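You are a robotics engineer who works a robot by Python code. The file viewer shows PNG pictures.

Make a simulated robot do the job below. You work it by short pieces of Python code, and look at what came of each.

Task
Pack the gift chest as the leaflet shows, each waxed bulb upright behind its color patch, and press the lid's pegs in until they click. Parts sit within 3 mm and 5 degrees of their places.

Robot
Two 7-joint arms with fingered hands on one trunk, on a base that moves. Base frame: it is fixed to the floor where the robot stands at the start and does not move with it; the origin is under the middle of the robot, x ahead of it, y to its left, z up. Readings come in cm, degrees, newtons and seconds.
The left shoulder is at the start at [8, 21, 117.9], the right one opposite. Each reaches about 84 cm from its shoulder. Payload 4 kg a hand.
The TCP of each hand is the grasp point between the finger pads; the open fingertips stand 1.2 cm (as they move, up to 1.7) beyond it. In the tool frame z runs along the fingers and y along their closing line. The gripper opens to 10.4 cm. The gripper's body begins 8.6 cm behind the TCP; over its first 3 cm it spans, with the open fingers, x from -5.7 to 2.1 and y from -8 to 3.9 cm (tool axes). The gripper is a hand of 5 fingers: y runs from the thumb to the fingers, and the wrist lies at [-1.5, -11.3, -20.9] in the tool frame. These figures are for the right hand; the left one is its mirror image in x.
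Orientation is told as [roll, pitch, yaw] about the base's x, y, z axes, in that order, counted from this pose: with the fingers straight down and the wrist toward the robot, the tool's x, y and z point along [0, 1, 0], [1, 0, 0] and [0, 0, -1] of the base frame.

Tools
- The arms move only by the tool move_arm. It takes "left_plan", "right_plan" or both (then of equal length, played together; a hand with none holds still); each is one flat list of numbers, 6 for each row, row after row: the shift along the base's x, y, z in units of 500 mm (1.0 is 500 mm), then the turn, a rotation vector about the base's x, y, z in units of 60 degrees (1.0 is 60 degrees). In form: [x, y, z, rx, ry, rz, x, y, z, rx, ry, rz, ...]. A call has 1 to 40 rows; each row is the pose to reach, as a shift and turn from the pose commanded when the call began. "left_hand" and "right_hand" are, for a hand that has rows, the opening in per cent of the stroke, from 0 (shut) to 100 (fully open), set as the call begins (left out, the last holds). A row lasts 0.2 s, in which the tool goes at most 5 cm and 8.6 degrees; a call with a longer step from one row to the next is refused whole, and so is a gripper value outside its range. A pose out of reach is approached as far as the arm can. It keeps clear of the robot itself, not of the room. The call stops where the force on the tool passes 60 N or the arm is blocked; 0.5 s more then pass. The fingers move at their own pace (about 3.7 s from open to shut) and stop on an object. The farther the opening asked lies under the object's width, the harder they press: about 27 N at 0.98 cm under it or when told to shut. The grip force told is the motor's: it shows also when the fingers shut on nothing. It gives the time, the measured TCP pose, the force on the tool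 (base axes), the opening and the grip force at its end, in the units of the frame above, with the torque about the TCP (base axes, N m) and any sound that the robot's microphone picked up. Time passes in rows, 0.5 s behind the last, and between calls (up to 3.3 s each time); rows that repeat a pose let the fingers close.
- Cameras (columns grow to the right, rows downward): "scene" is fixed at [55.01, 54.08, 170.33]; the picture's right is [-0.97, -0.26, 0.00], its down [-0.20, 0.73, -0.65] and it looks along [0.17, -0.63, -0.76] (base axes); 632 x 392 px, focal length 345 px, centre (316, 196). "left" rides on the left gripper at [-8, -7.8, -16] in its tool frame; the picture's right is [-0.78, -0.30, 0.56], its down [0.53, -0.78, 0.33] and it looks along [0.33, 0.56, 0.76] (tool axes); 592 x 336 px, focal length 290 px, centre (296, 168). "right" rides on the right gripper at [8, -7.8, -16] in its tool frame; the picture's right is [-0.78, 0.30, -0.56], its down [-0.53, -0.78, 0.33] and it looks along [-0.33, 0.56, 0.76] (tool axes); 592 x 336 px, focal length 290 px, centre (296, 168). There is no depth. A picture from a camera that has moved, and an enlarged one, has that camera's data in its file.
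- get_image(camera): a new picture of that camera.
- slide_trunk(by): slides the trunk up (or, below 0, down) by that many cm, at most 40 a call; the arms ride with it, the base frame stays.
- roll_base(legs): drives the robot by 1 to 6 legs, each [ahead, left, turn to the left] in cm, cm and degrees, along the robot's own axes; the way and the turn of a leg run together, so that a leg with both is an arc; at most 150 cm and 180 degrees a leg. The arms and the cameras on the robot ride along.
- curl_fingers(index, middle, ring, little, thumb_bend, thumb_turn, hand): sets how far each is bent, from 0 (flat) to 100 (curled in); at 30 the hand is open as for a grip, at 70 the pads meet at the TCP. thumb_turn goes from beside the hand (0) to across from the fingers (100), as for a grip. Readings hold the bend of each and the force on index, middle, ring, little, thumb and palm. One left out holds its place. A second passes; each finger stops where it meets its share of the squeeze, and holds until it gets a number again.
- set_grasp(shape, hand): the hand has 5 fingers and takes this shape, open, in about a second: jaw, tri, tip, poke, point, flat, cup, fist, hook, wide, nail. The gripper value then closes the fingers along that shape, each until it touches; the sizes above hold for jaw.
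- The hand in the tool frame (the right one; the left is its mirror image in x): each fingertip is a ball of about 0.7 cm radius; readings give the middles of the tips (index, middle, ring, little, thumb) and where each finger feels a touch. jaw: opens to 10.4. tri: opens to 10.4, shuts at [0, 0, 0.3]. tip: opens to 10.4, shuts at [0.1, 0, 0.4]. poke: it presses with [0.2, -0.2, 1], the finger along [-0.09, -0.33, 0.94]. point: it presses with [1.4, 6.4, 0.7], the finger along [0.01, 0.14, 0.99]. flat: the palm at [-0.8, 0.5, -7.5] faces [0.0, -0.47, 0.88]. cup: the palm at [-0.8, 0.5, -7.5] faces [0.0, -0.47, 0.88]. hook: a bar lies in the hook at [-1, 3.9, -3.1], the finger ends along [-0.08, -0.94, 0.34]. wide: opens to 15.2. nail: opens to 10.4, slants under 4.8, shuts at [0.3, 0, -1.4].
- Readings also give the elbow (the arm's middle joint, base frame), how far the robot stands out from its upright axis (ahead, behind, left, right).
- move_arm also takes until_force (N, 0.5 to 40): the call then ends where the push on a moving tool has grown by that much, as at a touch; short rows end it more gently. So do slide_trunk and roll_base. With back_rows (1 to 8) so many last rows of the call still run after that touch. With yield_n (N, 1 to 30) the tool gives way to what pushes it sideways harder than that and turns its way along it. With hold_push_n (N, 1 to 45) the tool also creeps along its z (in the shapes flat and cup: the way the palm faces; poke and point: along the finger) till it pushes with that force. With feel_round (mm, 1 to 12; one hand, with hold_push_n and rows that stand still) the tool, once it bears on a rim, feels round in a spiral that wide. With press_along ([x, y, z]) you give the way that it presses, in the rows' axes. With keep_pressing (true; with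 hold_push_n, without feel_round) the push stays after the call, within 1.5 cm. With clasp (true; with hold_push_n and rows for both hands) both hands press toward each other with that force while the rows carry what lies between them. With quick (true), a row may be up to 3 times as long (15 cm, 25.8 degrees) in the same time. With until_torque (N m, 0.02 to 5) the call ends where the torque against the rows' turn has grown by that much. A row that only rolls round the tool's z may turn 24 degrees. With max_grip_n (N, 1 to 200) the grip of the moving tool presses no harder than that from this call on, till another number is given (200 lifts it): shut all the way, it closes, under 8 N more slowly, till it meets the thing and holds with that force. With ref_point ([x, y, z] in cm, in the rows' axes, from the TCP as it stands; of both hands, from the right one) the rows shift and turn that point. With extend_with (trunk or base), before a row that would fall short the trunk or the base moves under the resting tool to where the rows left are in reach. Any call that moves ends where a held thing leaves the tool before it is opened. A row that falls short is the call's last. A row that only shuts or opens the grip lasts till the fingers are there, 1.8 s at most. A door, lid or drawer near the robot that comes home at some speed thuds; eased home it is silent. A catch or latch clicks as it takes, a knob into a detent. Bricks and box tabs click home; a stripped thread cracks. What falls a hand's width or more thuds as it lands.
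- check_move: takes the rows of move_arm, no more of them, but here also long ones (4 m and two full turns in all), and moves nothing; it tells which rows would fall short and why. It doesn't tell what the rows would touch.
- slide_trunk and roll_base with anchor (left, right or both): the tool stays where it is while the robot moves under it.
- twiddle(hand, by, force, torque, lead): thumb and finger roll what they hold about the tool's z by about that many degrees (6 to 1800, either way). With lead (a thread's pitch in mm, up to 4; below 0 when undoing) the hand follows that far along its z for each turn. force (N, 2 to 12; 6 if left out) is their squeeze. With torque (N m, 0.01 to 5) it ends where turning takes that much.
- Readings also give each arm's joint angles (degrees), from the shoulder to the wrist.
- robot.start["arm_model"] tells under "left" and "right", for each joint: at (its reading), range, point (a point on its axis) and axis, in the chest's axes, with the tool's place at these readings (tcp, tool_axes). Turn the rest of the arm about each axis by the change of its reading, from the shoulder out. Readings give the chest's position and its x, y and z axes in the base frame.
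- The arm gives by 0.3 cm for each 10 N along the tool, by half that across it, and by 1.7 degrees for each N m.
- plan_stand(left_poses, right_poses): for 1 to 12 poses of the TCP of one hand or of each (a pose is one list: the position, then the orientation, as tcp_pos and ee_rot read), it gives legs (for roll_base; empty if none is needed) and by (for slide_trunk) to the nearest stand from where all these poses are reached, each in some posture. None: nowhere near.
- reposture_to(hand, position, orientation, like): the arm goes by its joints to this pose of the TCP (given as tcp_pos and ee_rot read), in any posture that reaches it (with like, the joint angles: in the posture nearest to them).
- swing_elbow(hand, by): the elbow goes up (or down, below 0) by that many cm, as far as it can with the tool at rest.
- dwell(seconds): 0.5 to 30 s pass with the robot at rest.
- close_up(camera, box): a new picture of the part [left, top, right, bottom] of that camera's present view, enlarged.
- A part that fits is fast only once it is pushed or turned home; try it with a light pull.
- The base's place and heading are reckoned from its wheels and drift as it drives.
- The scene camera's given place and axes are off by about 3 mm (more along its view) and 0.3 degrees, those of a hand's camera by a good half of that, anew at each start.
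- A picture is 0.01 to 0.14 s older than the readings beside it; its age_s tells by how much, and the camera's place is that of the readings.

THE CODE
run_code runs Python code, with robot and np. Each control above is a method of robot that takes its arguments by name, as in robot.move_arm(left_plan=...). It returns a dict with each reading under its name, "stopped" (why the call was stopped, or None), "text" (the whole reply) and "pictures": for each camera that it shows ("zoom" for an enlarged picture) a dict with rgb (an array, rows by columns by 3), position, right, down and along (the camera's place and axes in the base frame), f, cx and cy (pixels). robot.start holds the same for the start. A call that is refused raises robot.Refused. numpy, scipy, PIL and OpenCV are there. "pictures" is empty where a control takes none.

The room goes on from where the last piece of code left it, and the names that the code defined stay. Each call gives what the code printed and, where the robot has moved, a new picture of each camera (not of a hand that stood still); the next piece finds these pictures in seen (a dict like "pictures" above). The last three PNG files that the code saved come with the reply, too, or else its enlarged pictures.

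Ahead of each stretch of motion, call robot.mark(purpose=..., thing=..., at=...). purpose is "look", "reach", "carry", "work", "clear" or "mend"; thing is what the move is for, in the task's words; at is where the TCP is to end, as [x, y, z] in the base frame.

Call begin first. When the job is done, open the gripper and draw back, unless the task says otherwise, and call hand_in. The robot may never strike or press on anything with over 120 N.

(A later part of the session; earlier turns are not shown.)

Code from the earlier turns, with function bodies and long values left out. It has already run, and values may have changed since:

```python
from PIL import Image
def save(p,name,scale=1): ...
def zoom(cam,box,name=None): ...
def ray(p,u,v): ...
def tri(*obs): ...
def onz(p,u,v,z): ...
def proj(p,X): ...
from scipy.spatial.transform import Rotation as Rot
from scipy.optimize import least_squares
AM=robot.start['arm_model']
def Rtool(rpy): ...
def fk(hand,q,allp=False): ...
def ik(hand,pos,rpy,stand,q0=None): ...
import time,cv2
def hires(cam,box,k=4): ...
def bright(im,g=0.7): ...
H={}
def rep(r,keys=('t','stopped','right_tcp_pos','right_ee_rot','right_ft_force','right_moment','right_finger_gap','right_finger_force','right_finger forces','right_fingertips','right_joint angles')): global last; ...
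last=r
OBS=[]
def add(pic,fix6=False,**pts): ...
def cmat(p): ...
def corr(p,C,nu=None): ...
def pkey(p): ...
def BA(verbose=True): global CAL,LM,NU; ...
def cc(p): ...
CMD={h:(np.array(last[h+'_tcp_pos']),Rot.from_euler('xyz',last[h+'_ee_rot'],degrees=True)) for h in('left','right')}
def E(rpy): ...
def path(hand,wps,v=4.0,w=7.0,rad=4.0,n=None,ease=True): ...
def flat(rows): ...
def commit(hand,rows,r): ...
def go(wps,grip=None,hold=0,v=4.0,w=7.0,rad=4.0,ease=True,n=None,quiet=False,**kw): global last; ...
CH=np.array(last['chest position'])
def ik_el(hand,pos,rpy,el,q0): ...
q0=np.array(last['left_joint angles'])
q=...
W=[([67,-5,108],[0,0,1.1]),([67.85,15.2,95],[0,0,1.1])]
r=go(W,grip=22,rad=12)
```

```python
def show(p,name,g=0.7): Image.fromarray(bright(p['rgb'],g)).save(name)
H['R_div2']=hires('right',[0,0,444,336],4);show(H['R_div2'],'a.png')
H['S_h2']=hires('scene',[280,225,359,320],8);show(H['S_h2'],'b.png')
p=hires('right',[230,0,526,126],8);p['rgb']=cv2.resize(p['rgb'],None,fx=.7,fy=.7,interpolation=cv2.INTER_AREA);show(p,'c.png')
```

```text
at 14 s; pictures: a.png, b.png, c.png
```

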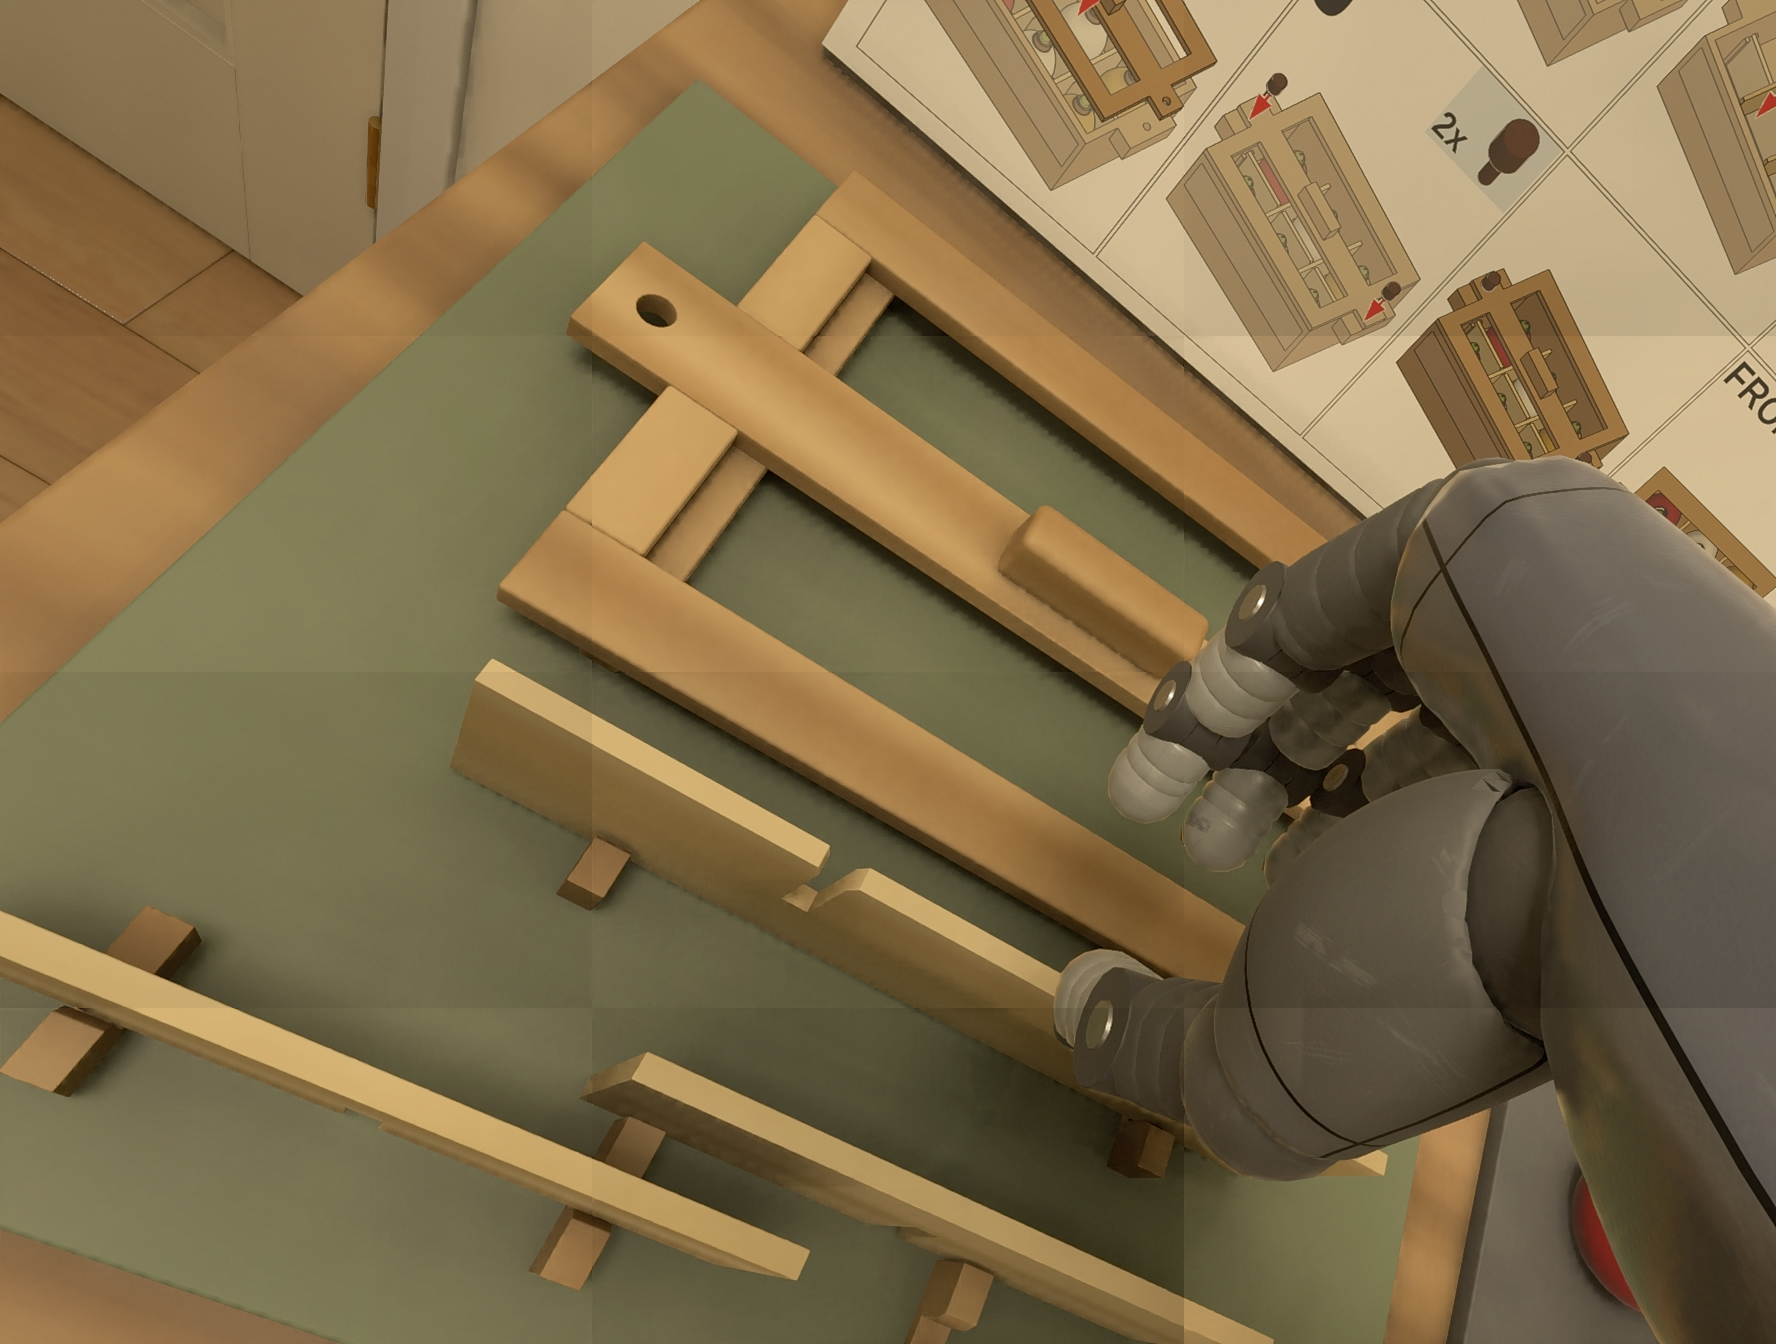

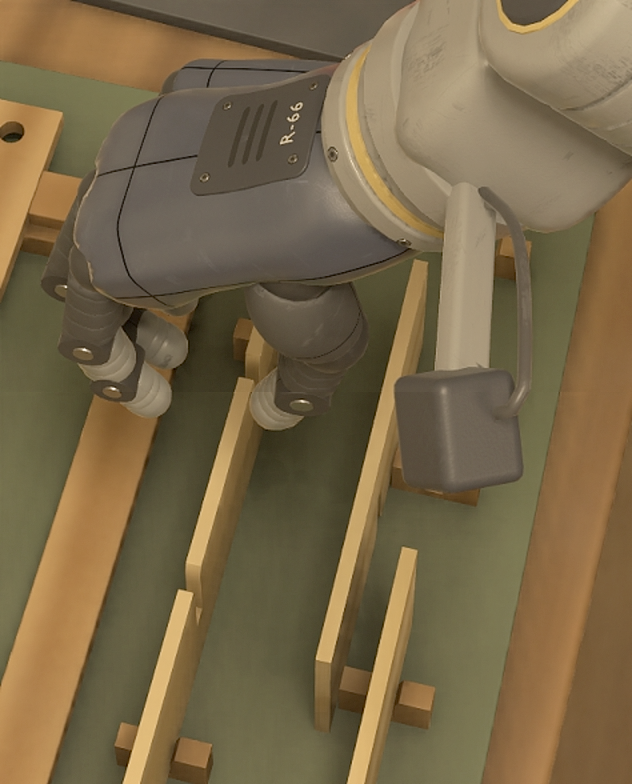

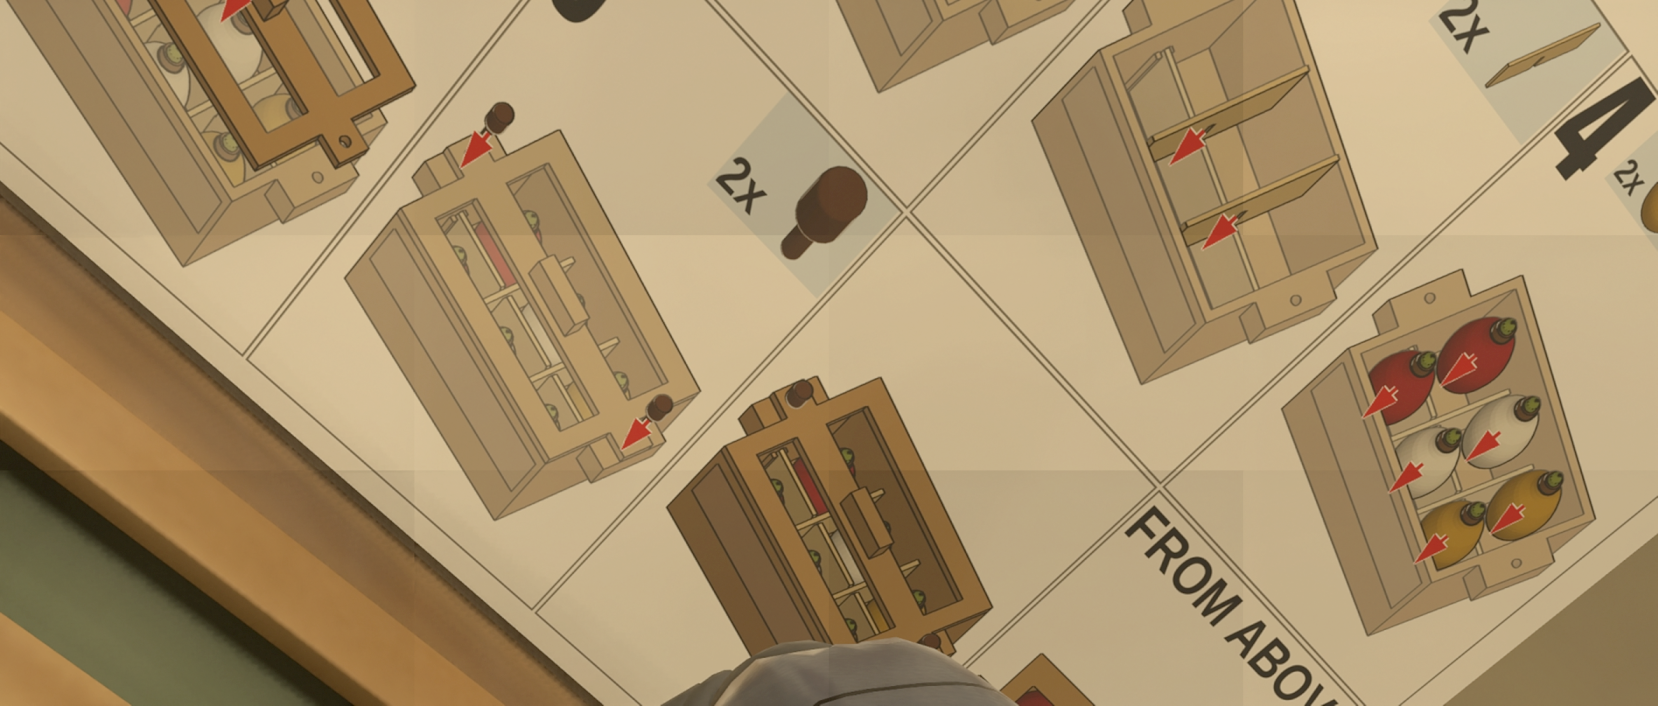

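```python
pp=dict(Ln1=((638,746),(492,659)),Ln2=((653,749),(475,681)),Lnb=((660,814),(451,768)),Ls1=((698,535),(830,847)),Ls2=((712,537),(817,869)),Ls3=((707,509),(869,868)),Ls4=((721,511),(857,891)),
 Lf1=((814,127),(1388,1156)),Lf2=((828,129),(1384,1174)),s1n1=((836,602),(646,1052)),s1n2=((851,605),(630,1080)),s1nb=((849,674),(580,1098)),s2f1=((922,491),(810,1250)),s2f2=((937,494),(797,1280)),
 lh2=((268.5,789),(656.5,310.5)),le3=((206,818),(645,241)),le4=((305,842),(569,316)),lc3=((542,812),(498,585)),lc4=((37,685),(855,171)))
add('S_mat0',**{n:a for n,(a,b) in pp.items()});add('R_div2',**{n:b for n,(a,b) in pp.items()})
add('S_h2',f1=(112,392),f2=(84,353),f3=(302,405));add('R_div2',f1=(1166,696),f2=(1254,601),f3=(1100,1020))
BA()
```

```text
scene [ 0.17 -0.09 -0.12  0.04  0.05 -0.05] +- [0.21 0.19 0.22 0.11 0.12 0.12]
right [-0.02 -0.12 -0.05 -0.05 -0.11 -0.08] +- [0.12 0.13 0.12 0.12 0.11 0.08]
left [ 0.11 -0.01  0.05  0.02  0.08  0.09] +- [0.13 0.12 0.12 0.11 0.13 0.12]
drift [ 0.33  0.14 -0.08] +- [0.09 0.12 0.11]
left [ 66.67 -11.28 139.02] [ 0.   -0.   -0.   -0.    0.01 -0.02]
right [ 35.37 -32.61 132.76] [ 0.    0.   -0.02 -0.03  0.03 -0.02]
right [ 58.9  -34.7  142.72] [-0.    0.    0.02  0.03 -0.    0.03]
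right [ 59.95  23.07 111.03] [ 0.  0. -0.  0. -0. -0.]
Lf1 [68.29  4.02 88.87] [0.15 0.23 0.31]
Lf2 [67.83  4.04 88.91] [0.15 0.24 0.31]
Ln1 [67.87 26.02 88.75] [0.14 0.13 0.2 ]
Ln2 [67.39 26.   88.74] [0.13 0.13 0.2 ]
Lnb [67.39 25.96 83.18] [0.14 0.13 0.24]
Ls1 [68.05 19.19 88.61] [0.15 0.13 0.26]
Ls2 [67.56 19.18 88.61] [0.14 0.14 0.27]
Ls3 [68.   18.35 88.79] [0.15 0.14 0.28]
Ls4 [67.53 18.31 88.71] [0.15 0.14 0.27]
bot [ 65.85 -38.57  82.13] [0.16 0.17 0.2 ]
c_ff [ 82.84 -62.52  92.29] [0.19 0.24 0.26]
c_fr [ 66.13 -62.64  92.47] [0.18 0.23 0.24]
c_nf [ 82.59 -38.39  92.31] [0.16 0.16 0.17]
c_nr [ 65.92 -38.55  92.39] [0.15 0.16 0.17]
f1 [70.55 16.86 95.97] [0.15 0.13 0.2 ]
f2 [71.19 17.16 98.5 ] [0.14 0.13 0.18]
f3 [64.8  16.45 97.18] [0.15 0.18 0.31]
floor_ff [ 81.9  -61.54  82.95] [0.19 0.25 0.29]
gold1 [ 74.03 -19.31  91.08] [0.14 0.15 0.15]
gold2 [ 83.24 -10.9   91.16] [0.14 0.15 0.16]
hole [ 74.27 -37.13  92.35] [0.15 0.16 0.16]
in_ff [ 81.89 -61.6   92.45] [0.19 0.24 0.26]
in_fr [ 67.01 -61.72  92.42] [0.18 0.22 0.23]
in_nf [ 81.71 -39.29  92.23] [0.16 0.16 0.18]
in_nr [ 66.81 -39.38  92.42] [0.15 0.16 0.17]
lc1 [87.91  3.53 84.59] [0.16 0.17 0.19]
lc2 [71.25  3.13 84.62] [0.14 0.16 0.18]
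lc3 [70.7  27.36 84.85] [0.14 0.13 0.21]
lc4 [87.37 27.64 84.63] [0.17 0.14 0.2 ]
le1 [81.19  0.77 84.64] [0.15 0.17 0.18]
le2 [78.06  0.67 84.61] [0.15 0.16 0.18]
le3 [80.57 30.12 84.73] [0.16 0.14 0.2 ]
le4 [77.33 30.07 84.85] [0.15 0.14 0.2 ]
lh1 [79.59  2.06 84.76] [0.15 0.16 0.18]
lh2 [79.04 28.83 84.72] [0.16 0.14 0.2 ]
lug1 [ 77.65 -35.82  92.38] [0.15 0.16 0.17]
lug2 [ 70.7  -35.87  92.41] [0.15 0.15 0.17]
lug2b [ 70.75 -35.92  89.96] [0.16 0.16 0.17]
m_ff [ 86.93 -33.2   82.68] [0.17 0.18 0.2 ]
m_nf [87.86 -6.44 82.78] [0.2  0.18 0.32]
m_nr [65.07 -5.63 82.48] [0.14 0.16 0.18]
peg1 [ 67.19 -15.11  86.61] [0.14 0.15 0.15]
peg2 [ 66.89 -23.06  86.64] [0.15 0.16 0.16]
red1 [ 72.43 -11.25  91.11] [0.14 0.15 0.15]
red2 [ 82.36 -27.45  91.13] [0.15 0.16 0.16]
s1n1 [63.33 20.18 88.58] [0.13 0.13 0.28]
s1n2 [62.83 20.17 88.61] [0.13 0.13 0.28]
s1nb [62.84 20.11 83.08] [0.14 0.14 0.31]
s2f1 [61.63 16.02 88.67] [0.13 0.2  0.48]
s2f2 [61.14 16.01 88.69] [0.13 0.2  0.47]
white1 [ 73.7  -28.08  91.11] [0.15 0.15 0.16]
white2 [ 83.02 -19.67  91.1 ] [0.15 0.15 0.16]
L_bulbs1 rms 0.8 []
R_bulbs0 rms 1.3 []
R_bulbs1 rms 1.5 []
R_chest0 rms 1.1 []
R_chest1 rms 1.6 []
R_div2 rms 0.4 []
S_bulbs0 rms 0.8 []
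S_chest0 rms 1.4 []
S_h2 rms 0.4 []
S_mat0 rms 0.8 []
at 14 s; pictures: none, as the robot has not moved
```

```python
robot.mark(purpose='reach',thing='long divider',at=[67.85,15.1,87.8])
r=go([([67.85,15.1,87.8],[0,0,1.15])],v=3)
r=go([],grip=0,max_grip_n=20)
H['R_g1']=hires('right',[0,42,444,336],4);show(H['R_g1'],'a.png')
H['S_g1']=hires('scene',[280,240,359,335],8);show(H['S_g1'],'b.png')
```

```text
t 15.9
stopped None
right_tcp_pos [67.76, 15.24, 87.94]
right_ee_rot [-0.1, -0.2, 1.2]
right_ft_force [-0.2, -0.5, -0.2]
right_moment [0.03, -0.01, -0.01]
right_finger_gap 2.3
right_finger_force 0.0
right_finger forces [0.0, 0.0, 0.0, 0.0, 0.1, 0.0]
right_fingertips [[0.69, 1.97, 0.37], [-1.14, 1.82, 0.36], [-2.77, 1.91, -0.01], [-4.24, 2.07, -1.2], [0.15, -2.02, 0.35]]
right_joint angles [-19.0, 63.3, -92.7, 66.7, 28.1, -78.6, 95.7]
* right joints allow a turn about the tool's z of [60.0, -70.0]
cmd [67.85 15.1  87.8 ] [0.   0.   1.15]
t 18.3
stopped None
right_tcp_pos [67.84, 15.16, 88.03]
right_ee_rot [-0.1, -0.3, 1.3]
right_ft_force [0.8, 0.3, 1.8]
right_moment [-0.01, -0.06, 0.13]
right_finger_gap 0.0
right_finger_force 19.6
right_finger forces [11.4, 5.1, 4.3, 0.0, 19.6, 0.0]
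right_fingertips [[0.8, 0.53, 0.51], [-1.13, 0.52, 0.4], [-2.79, 0.52, 0.15], [-4.19, 0.13, -1.26], [0.02, -1.03, 0.34]]
right_joint angles [-19.0, 63.3, -92.7, 66.7, 28.0, -78.6, 95.7]
* left_mean force [0.1, -0.18, -0.07]
* right_mean force [0.61, -0.09, 0.48]
* right_touch [[0.82, 0.02, 0.49], [-1.12, -0.06, 0.4], [-2.81, 0.0, 0.11], None, [0.02, -0.51, 0.26]]
* right joints allow a turn about the tool's z of [60.0, -70.0]
cmd [67.85 15.1  87.8 ] [0.   0.   1.15]
at 18 s; pictures: scene, right, a.png, b.png
```

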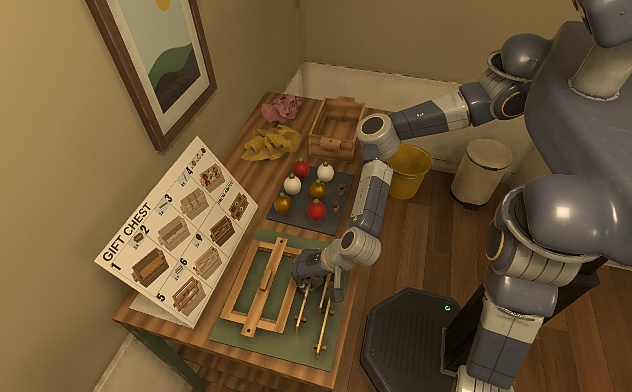

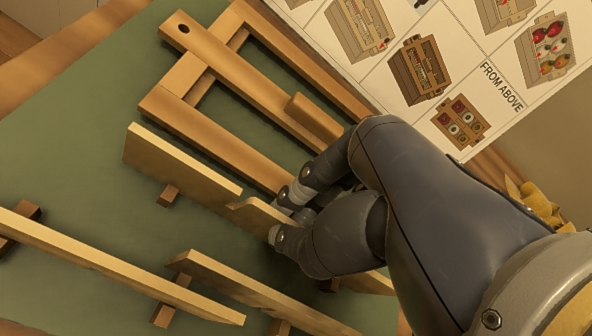

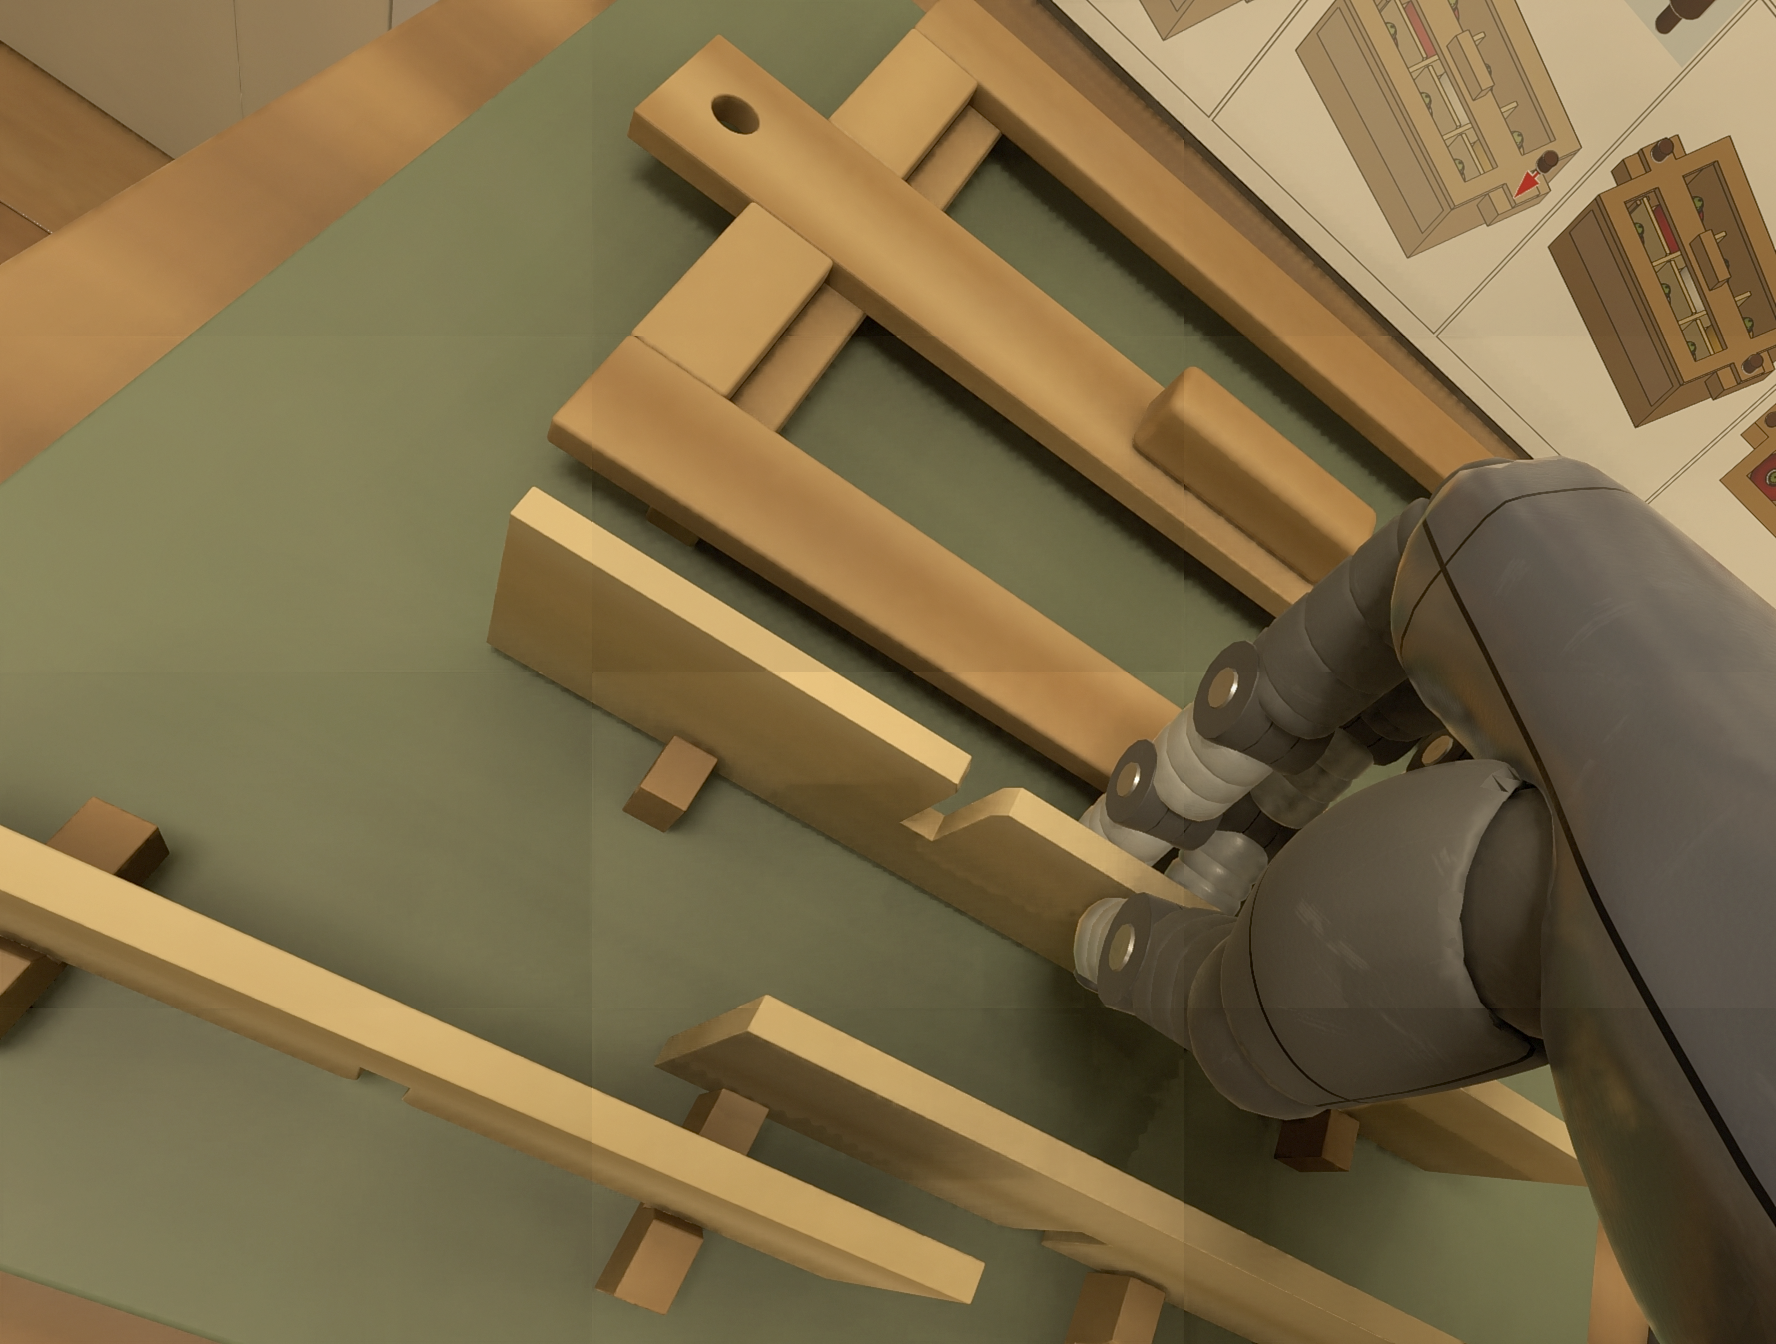

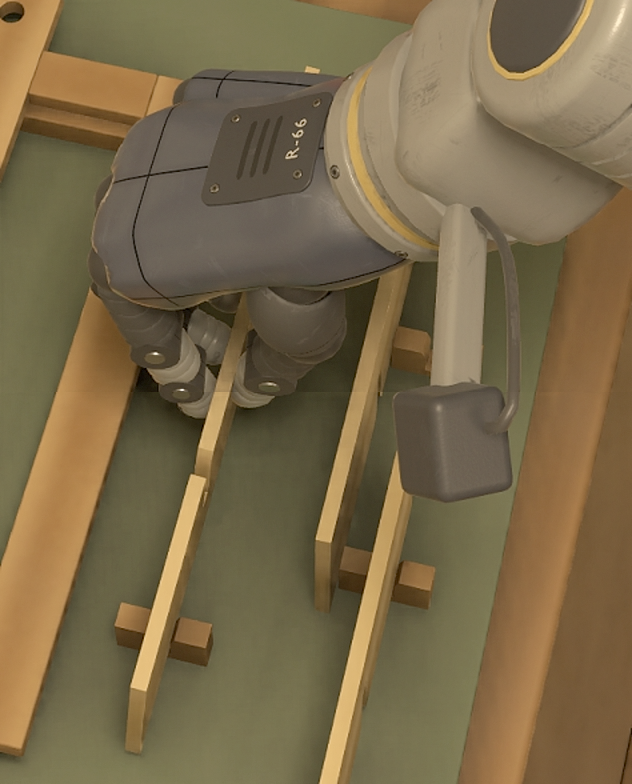

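```python
add('R_g1',s1n1=(766,995),s1n2=(748,1030),s1nb=(654,1064),s2f1=(985,1264),s2f2=(972,1303),lh2=(735,114),le3=(719,35),le4=(635,109),lc3=(552,418),g1=(1129,779),g2=(1223,688),g3=(1122,946))
add('S_g1',g1=(181,392),g2=(155,357),g3=(269,385))
robot.mark(purpose='carry',thing='long divider',at=[74.5,-50.4,87.8])
r=go([([67.85,15.1,101.5],[0,0,1.15]),([74.5,-50.4,101.5],[0,0,0.5]),([74.5,-50.4,98.6],[0,0,0.5])],rad=6,v=3.5)
H['R_c2']=hires('right',[0,84,444,336],4);show(H['R_c2'],'a.png')
H['S_c2']=hires('scene',[302,68,381,165],8);show(H['S_c2'],'b.png')
```

```text
t 23.9
stopped None
right_tcp_pos [74.35, -50.46, 98.71]
right_ee_rot [0.0, -0.2, 0.9]
right_ft_force [-0.3, 0.2, -0.8]
right_moment [-0.01, 0.01, 0.04]
right_finger_gap 0.0
right_finger_force 19.9
right_finger forces [14.8, 3.5, 2.5, 0.1, 20.8, 0.0]
right_fingertips [[0.48, 0.7, 0.52], [-1.13, 0.52, 0.4], [-2.81, 0.19, 0.0], [-4.19, 0.13, -1.26], [0.13, -0.84, 0.27]]
right_joint angles [83.2, 76.2, -90.5, 79.4, 80.0, -49.9, -5.7]
* right_touch [[0.58, 0.23, 0.47], [-1.06, 0.05, 0.33], [-2.72, -0.25, -0.07], None, [0.04, -0.24, 0.28]]
* right joints allow a turn about the tool's z of [170.0, -90.0]
cmd [ 74.5 -50.4  98.6] [0.  0.  0.5]
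at 24 s; pictures: scene, right, a.png, b.png
```

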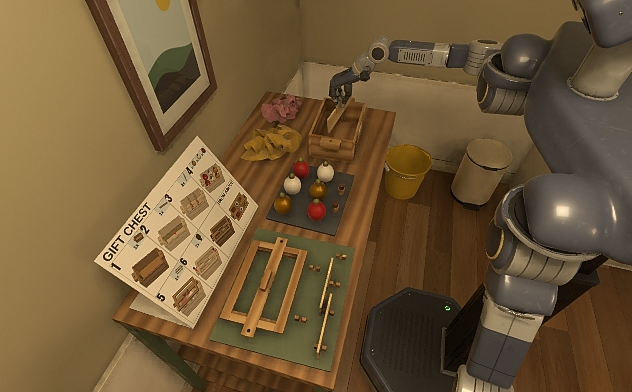

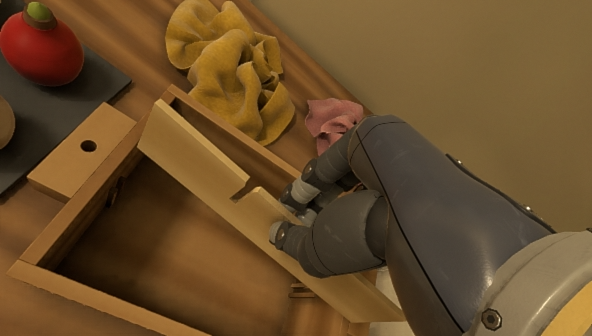

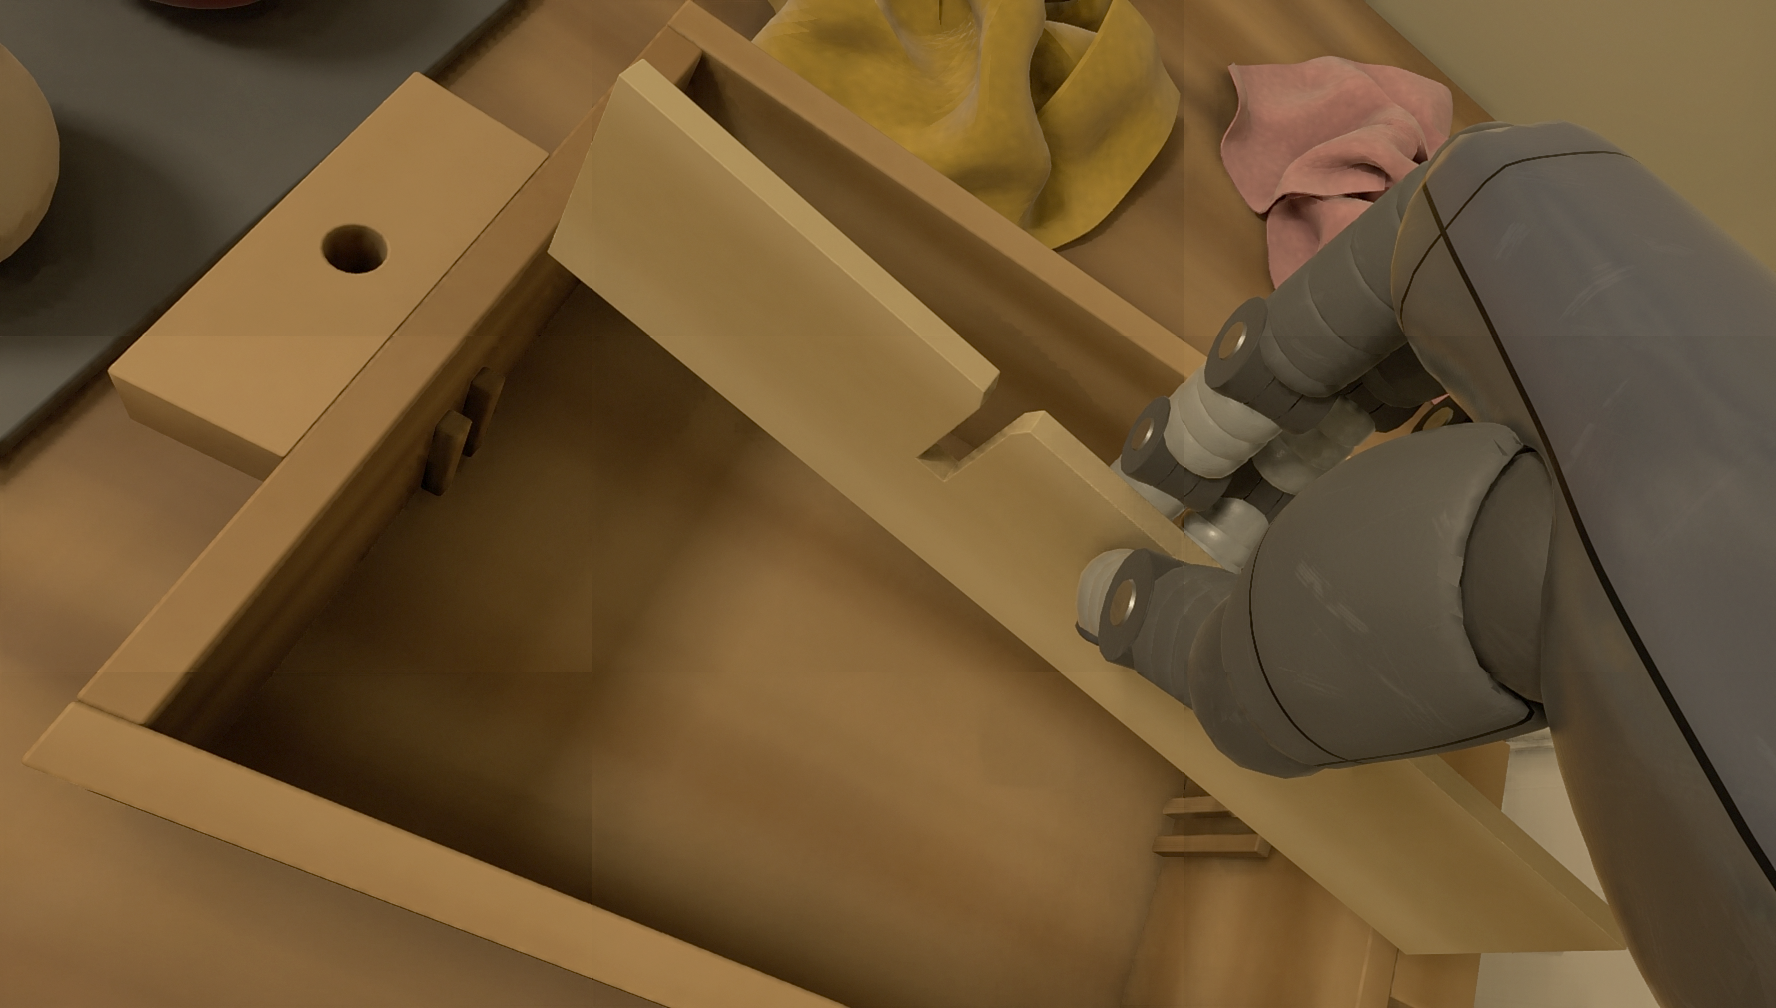

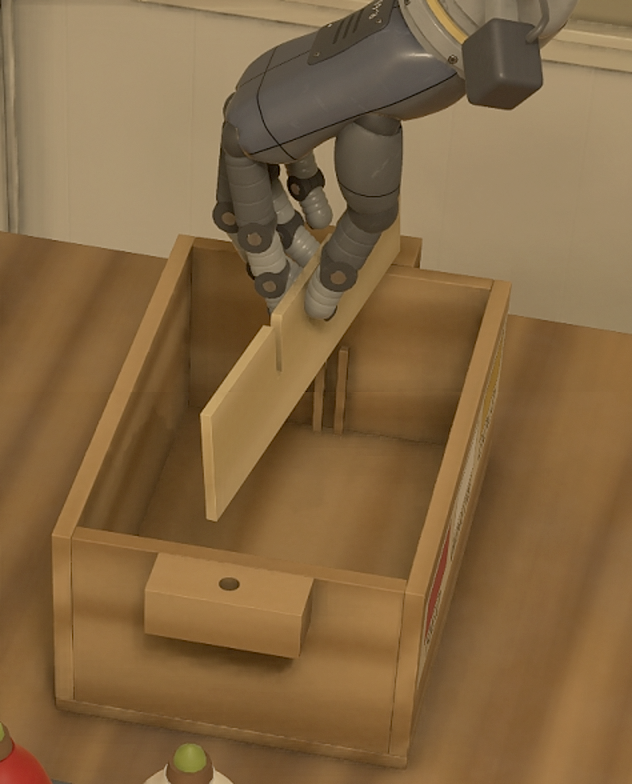

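```python
add('R_c2',hole=(354,248.5),lug1=(416,72),lug2=(108,372),lug2b=(129,417),c_nr=(23,762),in_nr=(143,726),in_nf=(703,52),h1=(1143,437),h2=(1234,340),h3=(1124,601))
add('S_c2',h1=(270,286),h2=(255,239),h3=(339,277))
BA(False)
for n in ('hole','lug1','lug2','c_nr','c_nf','c_fr','c_ff','in_nr','in_nf','in_fr','in_ff','floor_ff','bot'):print(n,np.round(LM[n],2))
for k in NU: print(k[0],np.array(k[1:]),np.round(NU[k],2))
def fitrigid(obs,x0,prior=None):
    def f(x):
        Rm=E(x[3:]).as_matrix();e=np.concatenate([proj(p,x[:3]+Rm@np.array(m))-np.array(uv) for p,m,uv in obs])
        return e if prior is None else np.r_[e,(x-x0)/np.array(prior)]
    x0=np.array(x0,float);s=least_squares(f,x0)
    print('fit',np.round(s.x,2),'res',np.round(s.fun[:2*len(obs)].reshape(-1,2),1).tolist());return s.x
rc,sc=cc(H['R_c2']),cc(H['S_c2'])
t,l,h=.25,11.0,5.6
oR=[(rc,(t,l,0),(643,59)),(rc,(-t,l,0),(619,75)),(rc,(-t,l,-h),(548,251)),(rc,(t,4.17,0),(1000,373)),(rc,(-t,4.17,0),(984,392)),(rc,(t,3.33,0),(1045,411)),(rc,(-t,3.33,0),(1031,431)),(rc,(-t,-l,-h),(1406,953)),(rc,(-t,-l,0),(1625,948))]
oS=[(sc,(t,l,0),(200,414)),(sc,(-t,l,0),(211,417)),(sc,(-t,l,-h),(217,520)),(sc,(t,l,-h),(207,518)),(sc,(-t,-l,-h),(401,250))]
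x=fitrigid(oR,[74.3,-50.5,99.5,0,0,-9]);x=fitrigid(oR+oS,x)
```

```text
scene [ 0.2   0.08 -0.46  0.12 -0.04 -0.08] +- [0.21 0.18 0.19 0.1  0.12 0.12]
right [-0.06 -0.07 -0.05  0.11  0.06 -0.19] +- [0.12 0.12 0.12 0.1  0.09 0.08]
left [ 0.1  -0.12  0.04  0.06  0.05 -0.07] +- [0.13 0.13 0.12 0.11 0.12 0.11]
drift [ 0.39 -0.05  0.  ] +- [0.09 0.11 0.1 ]
L_bulbs1 rms 0.8 []
R_bulbs0 rms 1.4 []
R_bulbs1 rms 1.6 []
R_c2 rms 0.5 []
R_chest0 rms 1.3 []
R_chest1 rms 1.7 []
R_div2 rms 0.7 []
R_g1 rms 0.6 []
S_bulbs0 rms 0.8 []
S_c2 rms 1.0 []
S_chest0 rms 1.6 []
S_g1 rms 1.2 []
S_h2 rms 0.4 []
S_mat0 rms 0.8 []
hole [ 74.5  -37.28  92.39]
lug1 [ 77.93 -35.98  92.4 ]
lug2 [ 71.   -36.07  92.35]
c_nr [ 66.17 -38.75  92.39]
c_nf [ 82.87 -38.54  92.35]
c_fr [ 66.43 -62.86  92.56]
c_ff [ 83.2  -62.73  92.37]
in_nr [ 67.06 -39.58  92.42]
in_nf [ 81.97 -39.41  92.31]
in_fr [ 67.32 -61.94  92.5 ]
in_ff [ 82.24 -61.81  92.52]
floor_ff [ 82.29 -61.78  82.99]
bot [ 66.12 -38.79  82.12]
left [ 66.67 -11.28 139.02] [ 0.   -0.   -0.   -0.01 -0.01  0.  ]
right [ 35.37 -32.61 132.76] [ 0.   -0.   -0.02 -0.03  0.03 -0.03]
right [ 58.9  -34.7  142.72] [ 0.02 -0.02  0.04 -0.03 -0.12  0.04]
right [ 59.77  23.06 104.04] [-0.01 -0.02  0.   -0.03  0.01  0.01]
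right [ 59.95  23.07 111.03] [ 0.02  0.01 -0.    0.04 -0.02  0.02]
right [ 66.63 -42.64 114.81] [-0.04  0.02 -0.01  0.03  0.06 -0.01]
fit [ 74.43 -50.61  99.53  -1.41   3.84 -10.01] res [[0.4, -1.0], [-0.9, 0.1], [0.4, 1.9], [3.0, -0.1], [2.4, 2.6], [-1.7, -2.7], [-3.3, -0.7], [-1.5, -1.1], [0.9, 1.1]]
fit [ 74.44 -50.6   99.52  -1.48   3.93 -10.06] res [[0.5, -0.8], [-0.7, 0.3], [0.5, 2.3], [2.7, -0.3], [2.2, 2.3], [-2.0, -2.9], [-3.6, -0.9], [-1.3, -0.5], [1.0, 1.2], [0.4, -0.9], [0.2, -1.5], [0.0, 0.6], [-0.4, 0.2], [-1.8, 0.5]]
at 24 s; pictures: none, as the robot has not moved
```

```python
import inspect
CM=dict(hole=(0,13.38,0),hole2=(0,-13.38,0),lug1=(3.48,14.65,0),lug2=(-3.48,14.65,0),c_nr=(-8.35,12.08,0),c_nf=(8.35,12.08,0),c_fr=(-8.35,-12.08,0),c_ff=(8.35,-12.08,0),in_nr=(-7.45,11.2,0),in_nf=(7.45,11.2,0),in_fr=(-7.45,-11.2,0),in_ff=(7.45,-11.2,0))
ob=[(cc(H[o[0]]),CM[o[1]],o[2:]) for o in OBS if o[1] in CM and o[0] in('R_c2','S_chest0')]
XC=fitrigid(ob,[74.6,-50.7,92.4,0,0,.7],prior=[9,9,9,.02,.02,9])
def ch(m): return XC[:3]+E([0,0,XC[5]]).apply(m)
def handfor(xobj,pos,rpy):
    # hand pose that takes the held thing from its measured pose to the wanted one
    dR=E(rpy)*E(xobj[3:]).inv();p,r_=CMD['right']
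    return np.array(pos)+dR.apply(p-xobj[:3]),dR*r_
p,Rn=handfor(x,ch([0,0,6.2]),[0,0,XC[5]]);print(p,Rn.as_euler('xyz',degrees=True))
r=go([(p,Rn)],v=3,w=6)
H['R_c3']=hires('right',[0,84,444,336],4);H['S_c3']=hires('scene',[302,68,381,165],8)
def boxe(lo,hi):
    c=[(a,b,d) for a in(lo[0],hi[0]) for b in(lo[1],hi[1]) for d in(lo[2],hi[2])]
    return [(c[i],c[j]) for i in range(8) for j in range(i) if bin(i^j).count('1')==1]
def overlay(p,items,name,g=0.7,crop=None,scale=1):
    im=bright(p['rgb'],g).copy()
    if scale!=1: im=cv2.resize(im,None,fx=scale,fy=scale,interpolation=cv2.INTER_CUBIC)
    for xo,edges,col in items:
        Rm=E(xo[3:]).as_matrix()
        for a,b in edges:
            A=proj(p,xo[:3]+Rm@np.array(a))*scale-.5;B=proj(p,xo[:3]+Rm@np.array(b))*scale-.5
            cv2.line(im,tuple(int(k*16) for k in A),tuple(int(k*16) for k in B),col,1,cv2.LINE_AA,4)
    if crop: im=im[int(crop[1]*scale):int(crop[3]*scale),int(crop[0]*scale):int(crop[2]*scale)]
    Image.fromarray(im).save(name)
show(H['R_c3'],'a.png',.6);show(H['S_c3'],'b.png')
```

```text
fit [ 7.468e+01 -5.069e+01  9.242e+01 -1.000e-02  0.000e+00  8.200e-01] res [[0.6, -0.9], [4.0, 0.1], [0.4, 0.4], [-1.9, 1.0], [0.1, -1.0], [1.0, -0.6], [-1.0, 1.4], [-0.9, -0.4], [-1.0, 1.6], [0.2, 0.2], [-0.2, 2.5], [1.5, 1.2], [1.3, -0.6], [0.1, 0.6], [-2.8, 0.2], [1.4, -0.5], [0.5, -2.1]]
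[ 74.76122995 -50.45756629  97.70847104] [ 0.73643137 -4.12909243 11.30604271]
t 25.2
stopped None
right_tcp_pos [74.62, -50.47, 97.98]
right_ee_rot [0.6, -3.9, 11.4]
right_ft_force [0.6, -0.6, -0.4]
right_moment [0.0, 0.04, 0.0]
right_finger_gap 0.0
right_finger_force 20.2
right_finger forces [14.9, 3.6, 3.0, 0.0, 21.4, 0.1]
right_fingertips [[0.69, 0.59, 0.58], [-1.13, 0.52, 0.4], [-2.87, 0.29, -0.03], [-4.19, 0.13, -1.26], [0.13, -0.84, 0.27]]
right_joint angles [83.8, 71.5, -86.6, 74.4, 89.8, -50.7, -28.0]
* right_touch [[0.67, 0.22, 0.51], [-1.03, 0.09, 0.26], [-2.83, -0.22, 0.02], None, [-0.04, -0.36, 0.29]]
* right joints allow a turn about the tool's z of [190.0, -80.0]
cmd [ 74.76 -50.46  97.71] [ 0.74 -4.13 11.31]
at 25 s; pictures: scene, right, a.png, b.png
```

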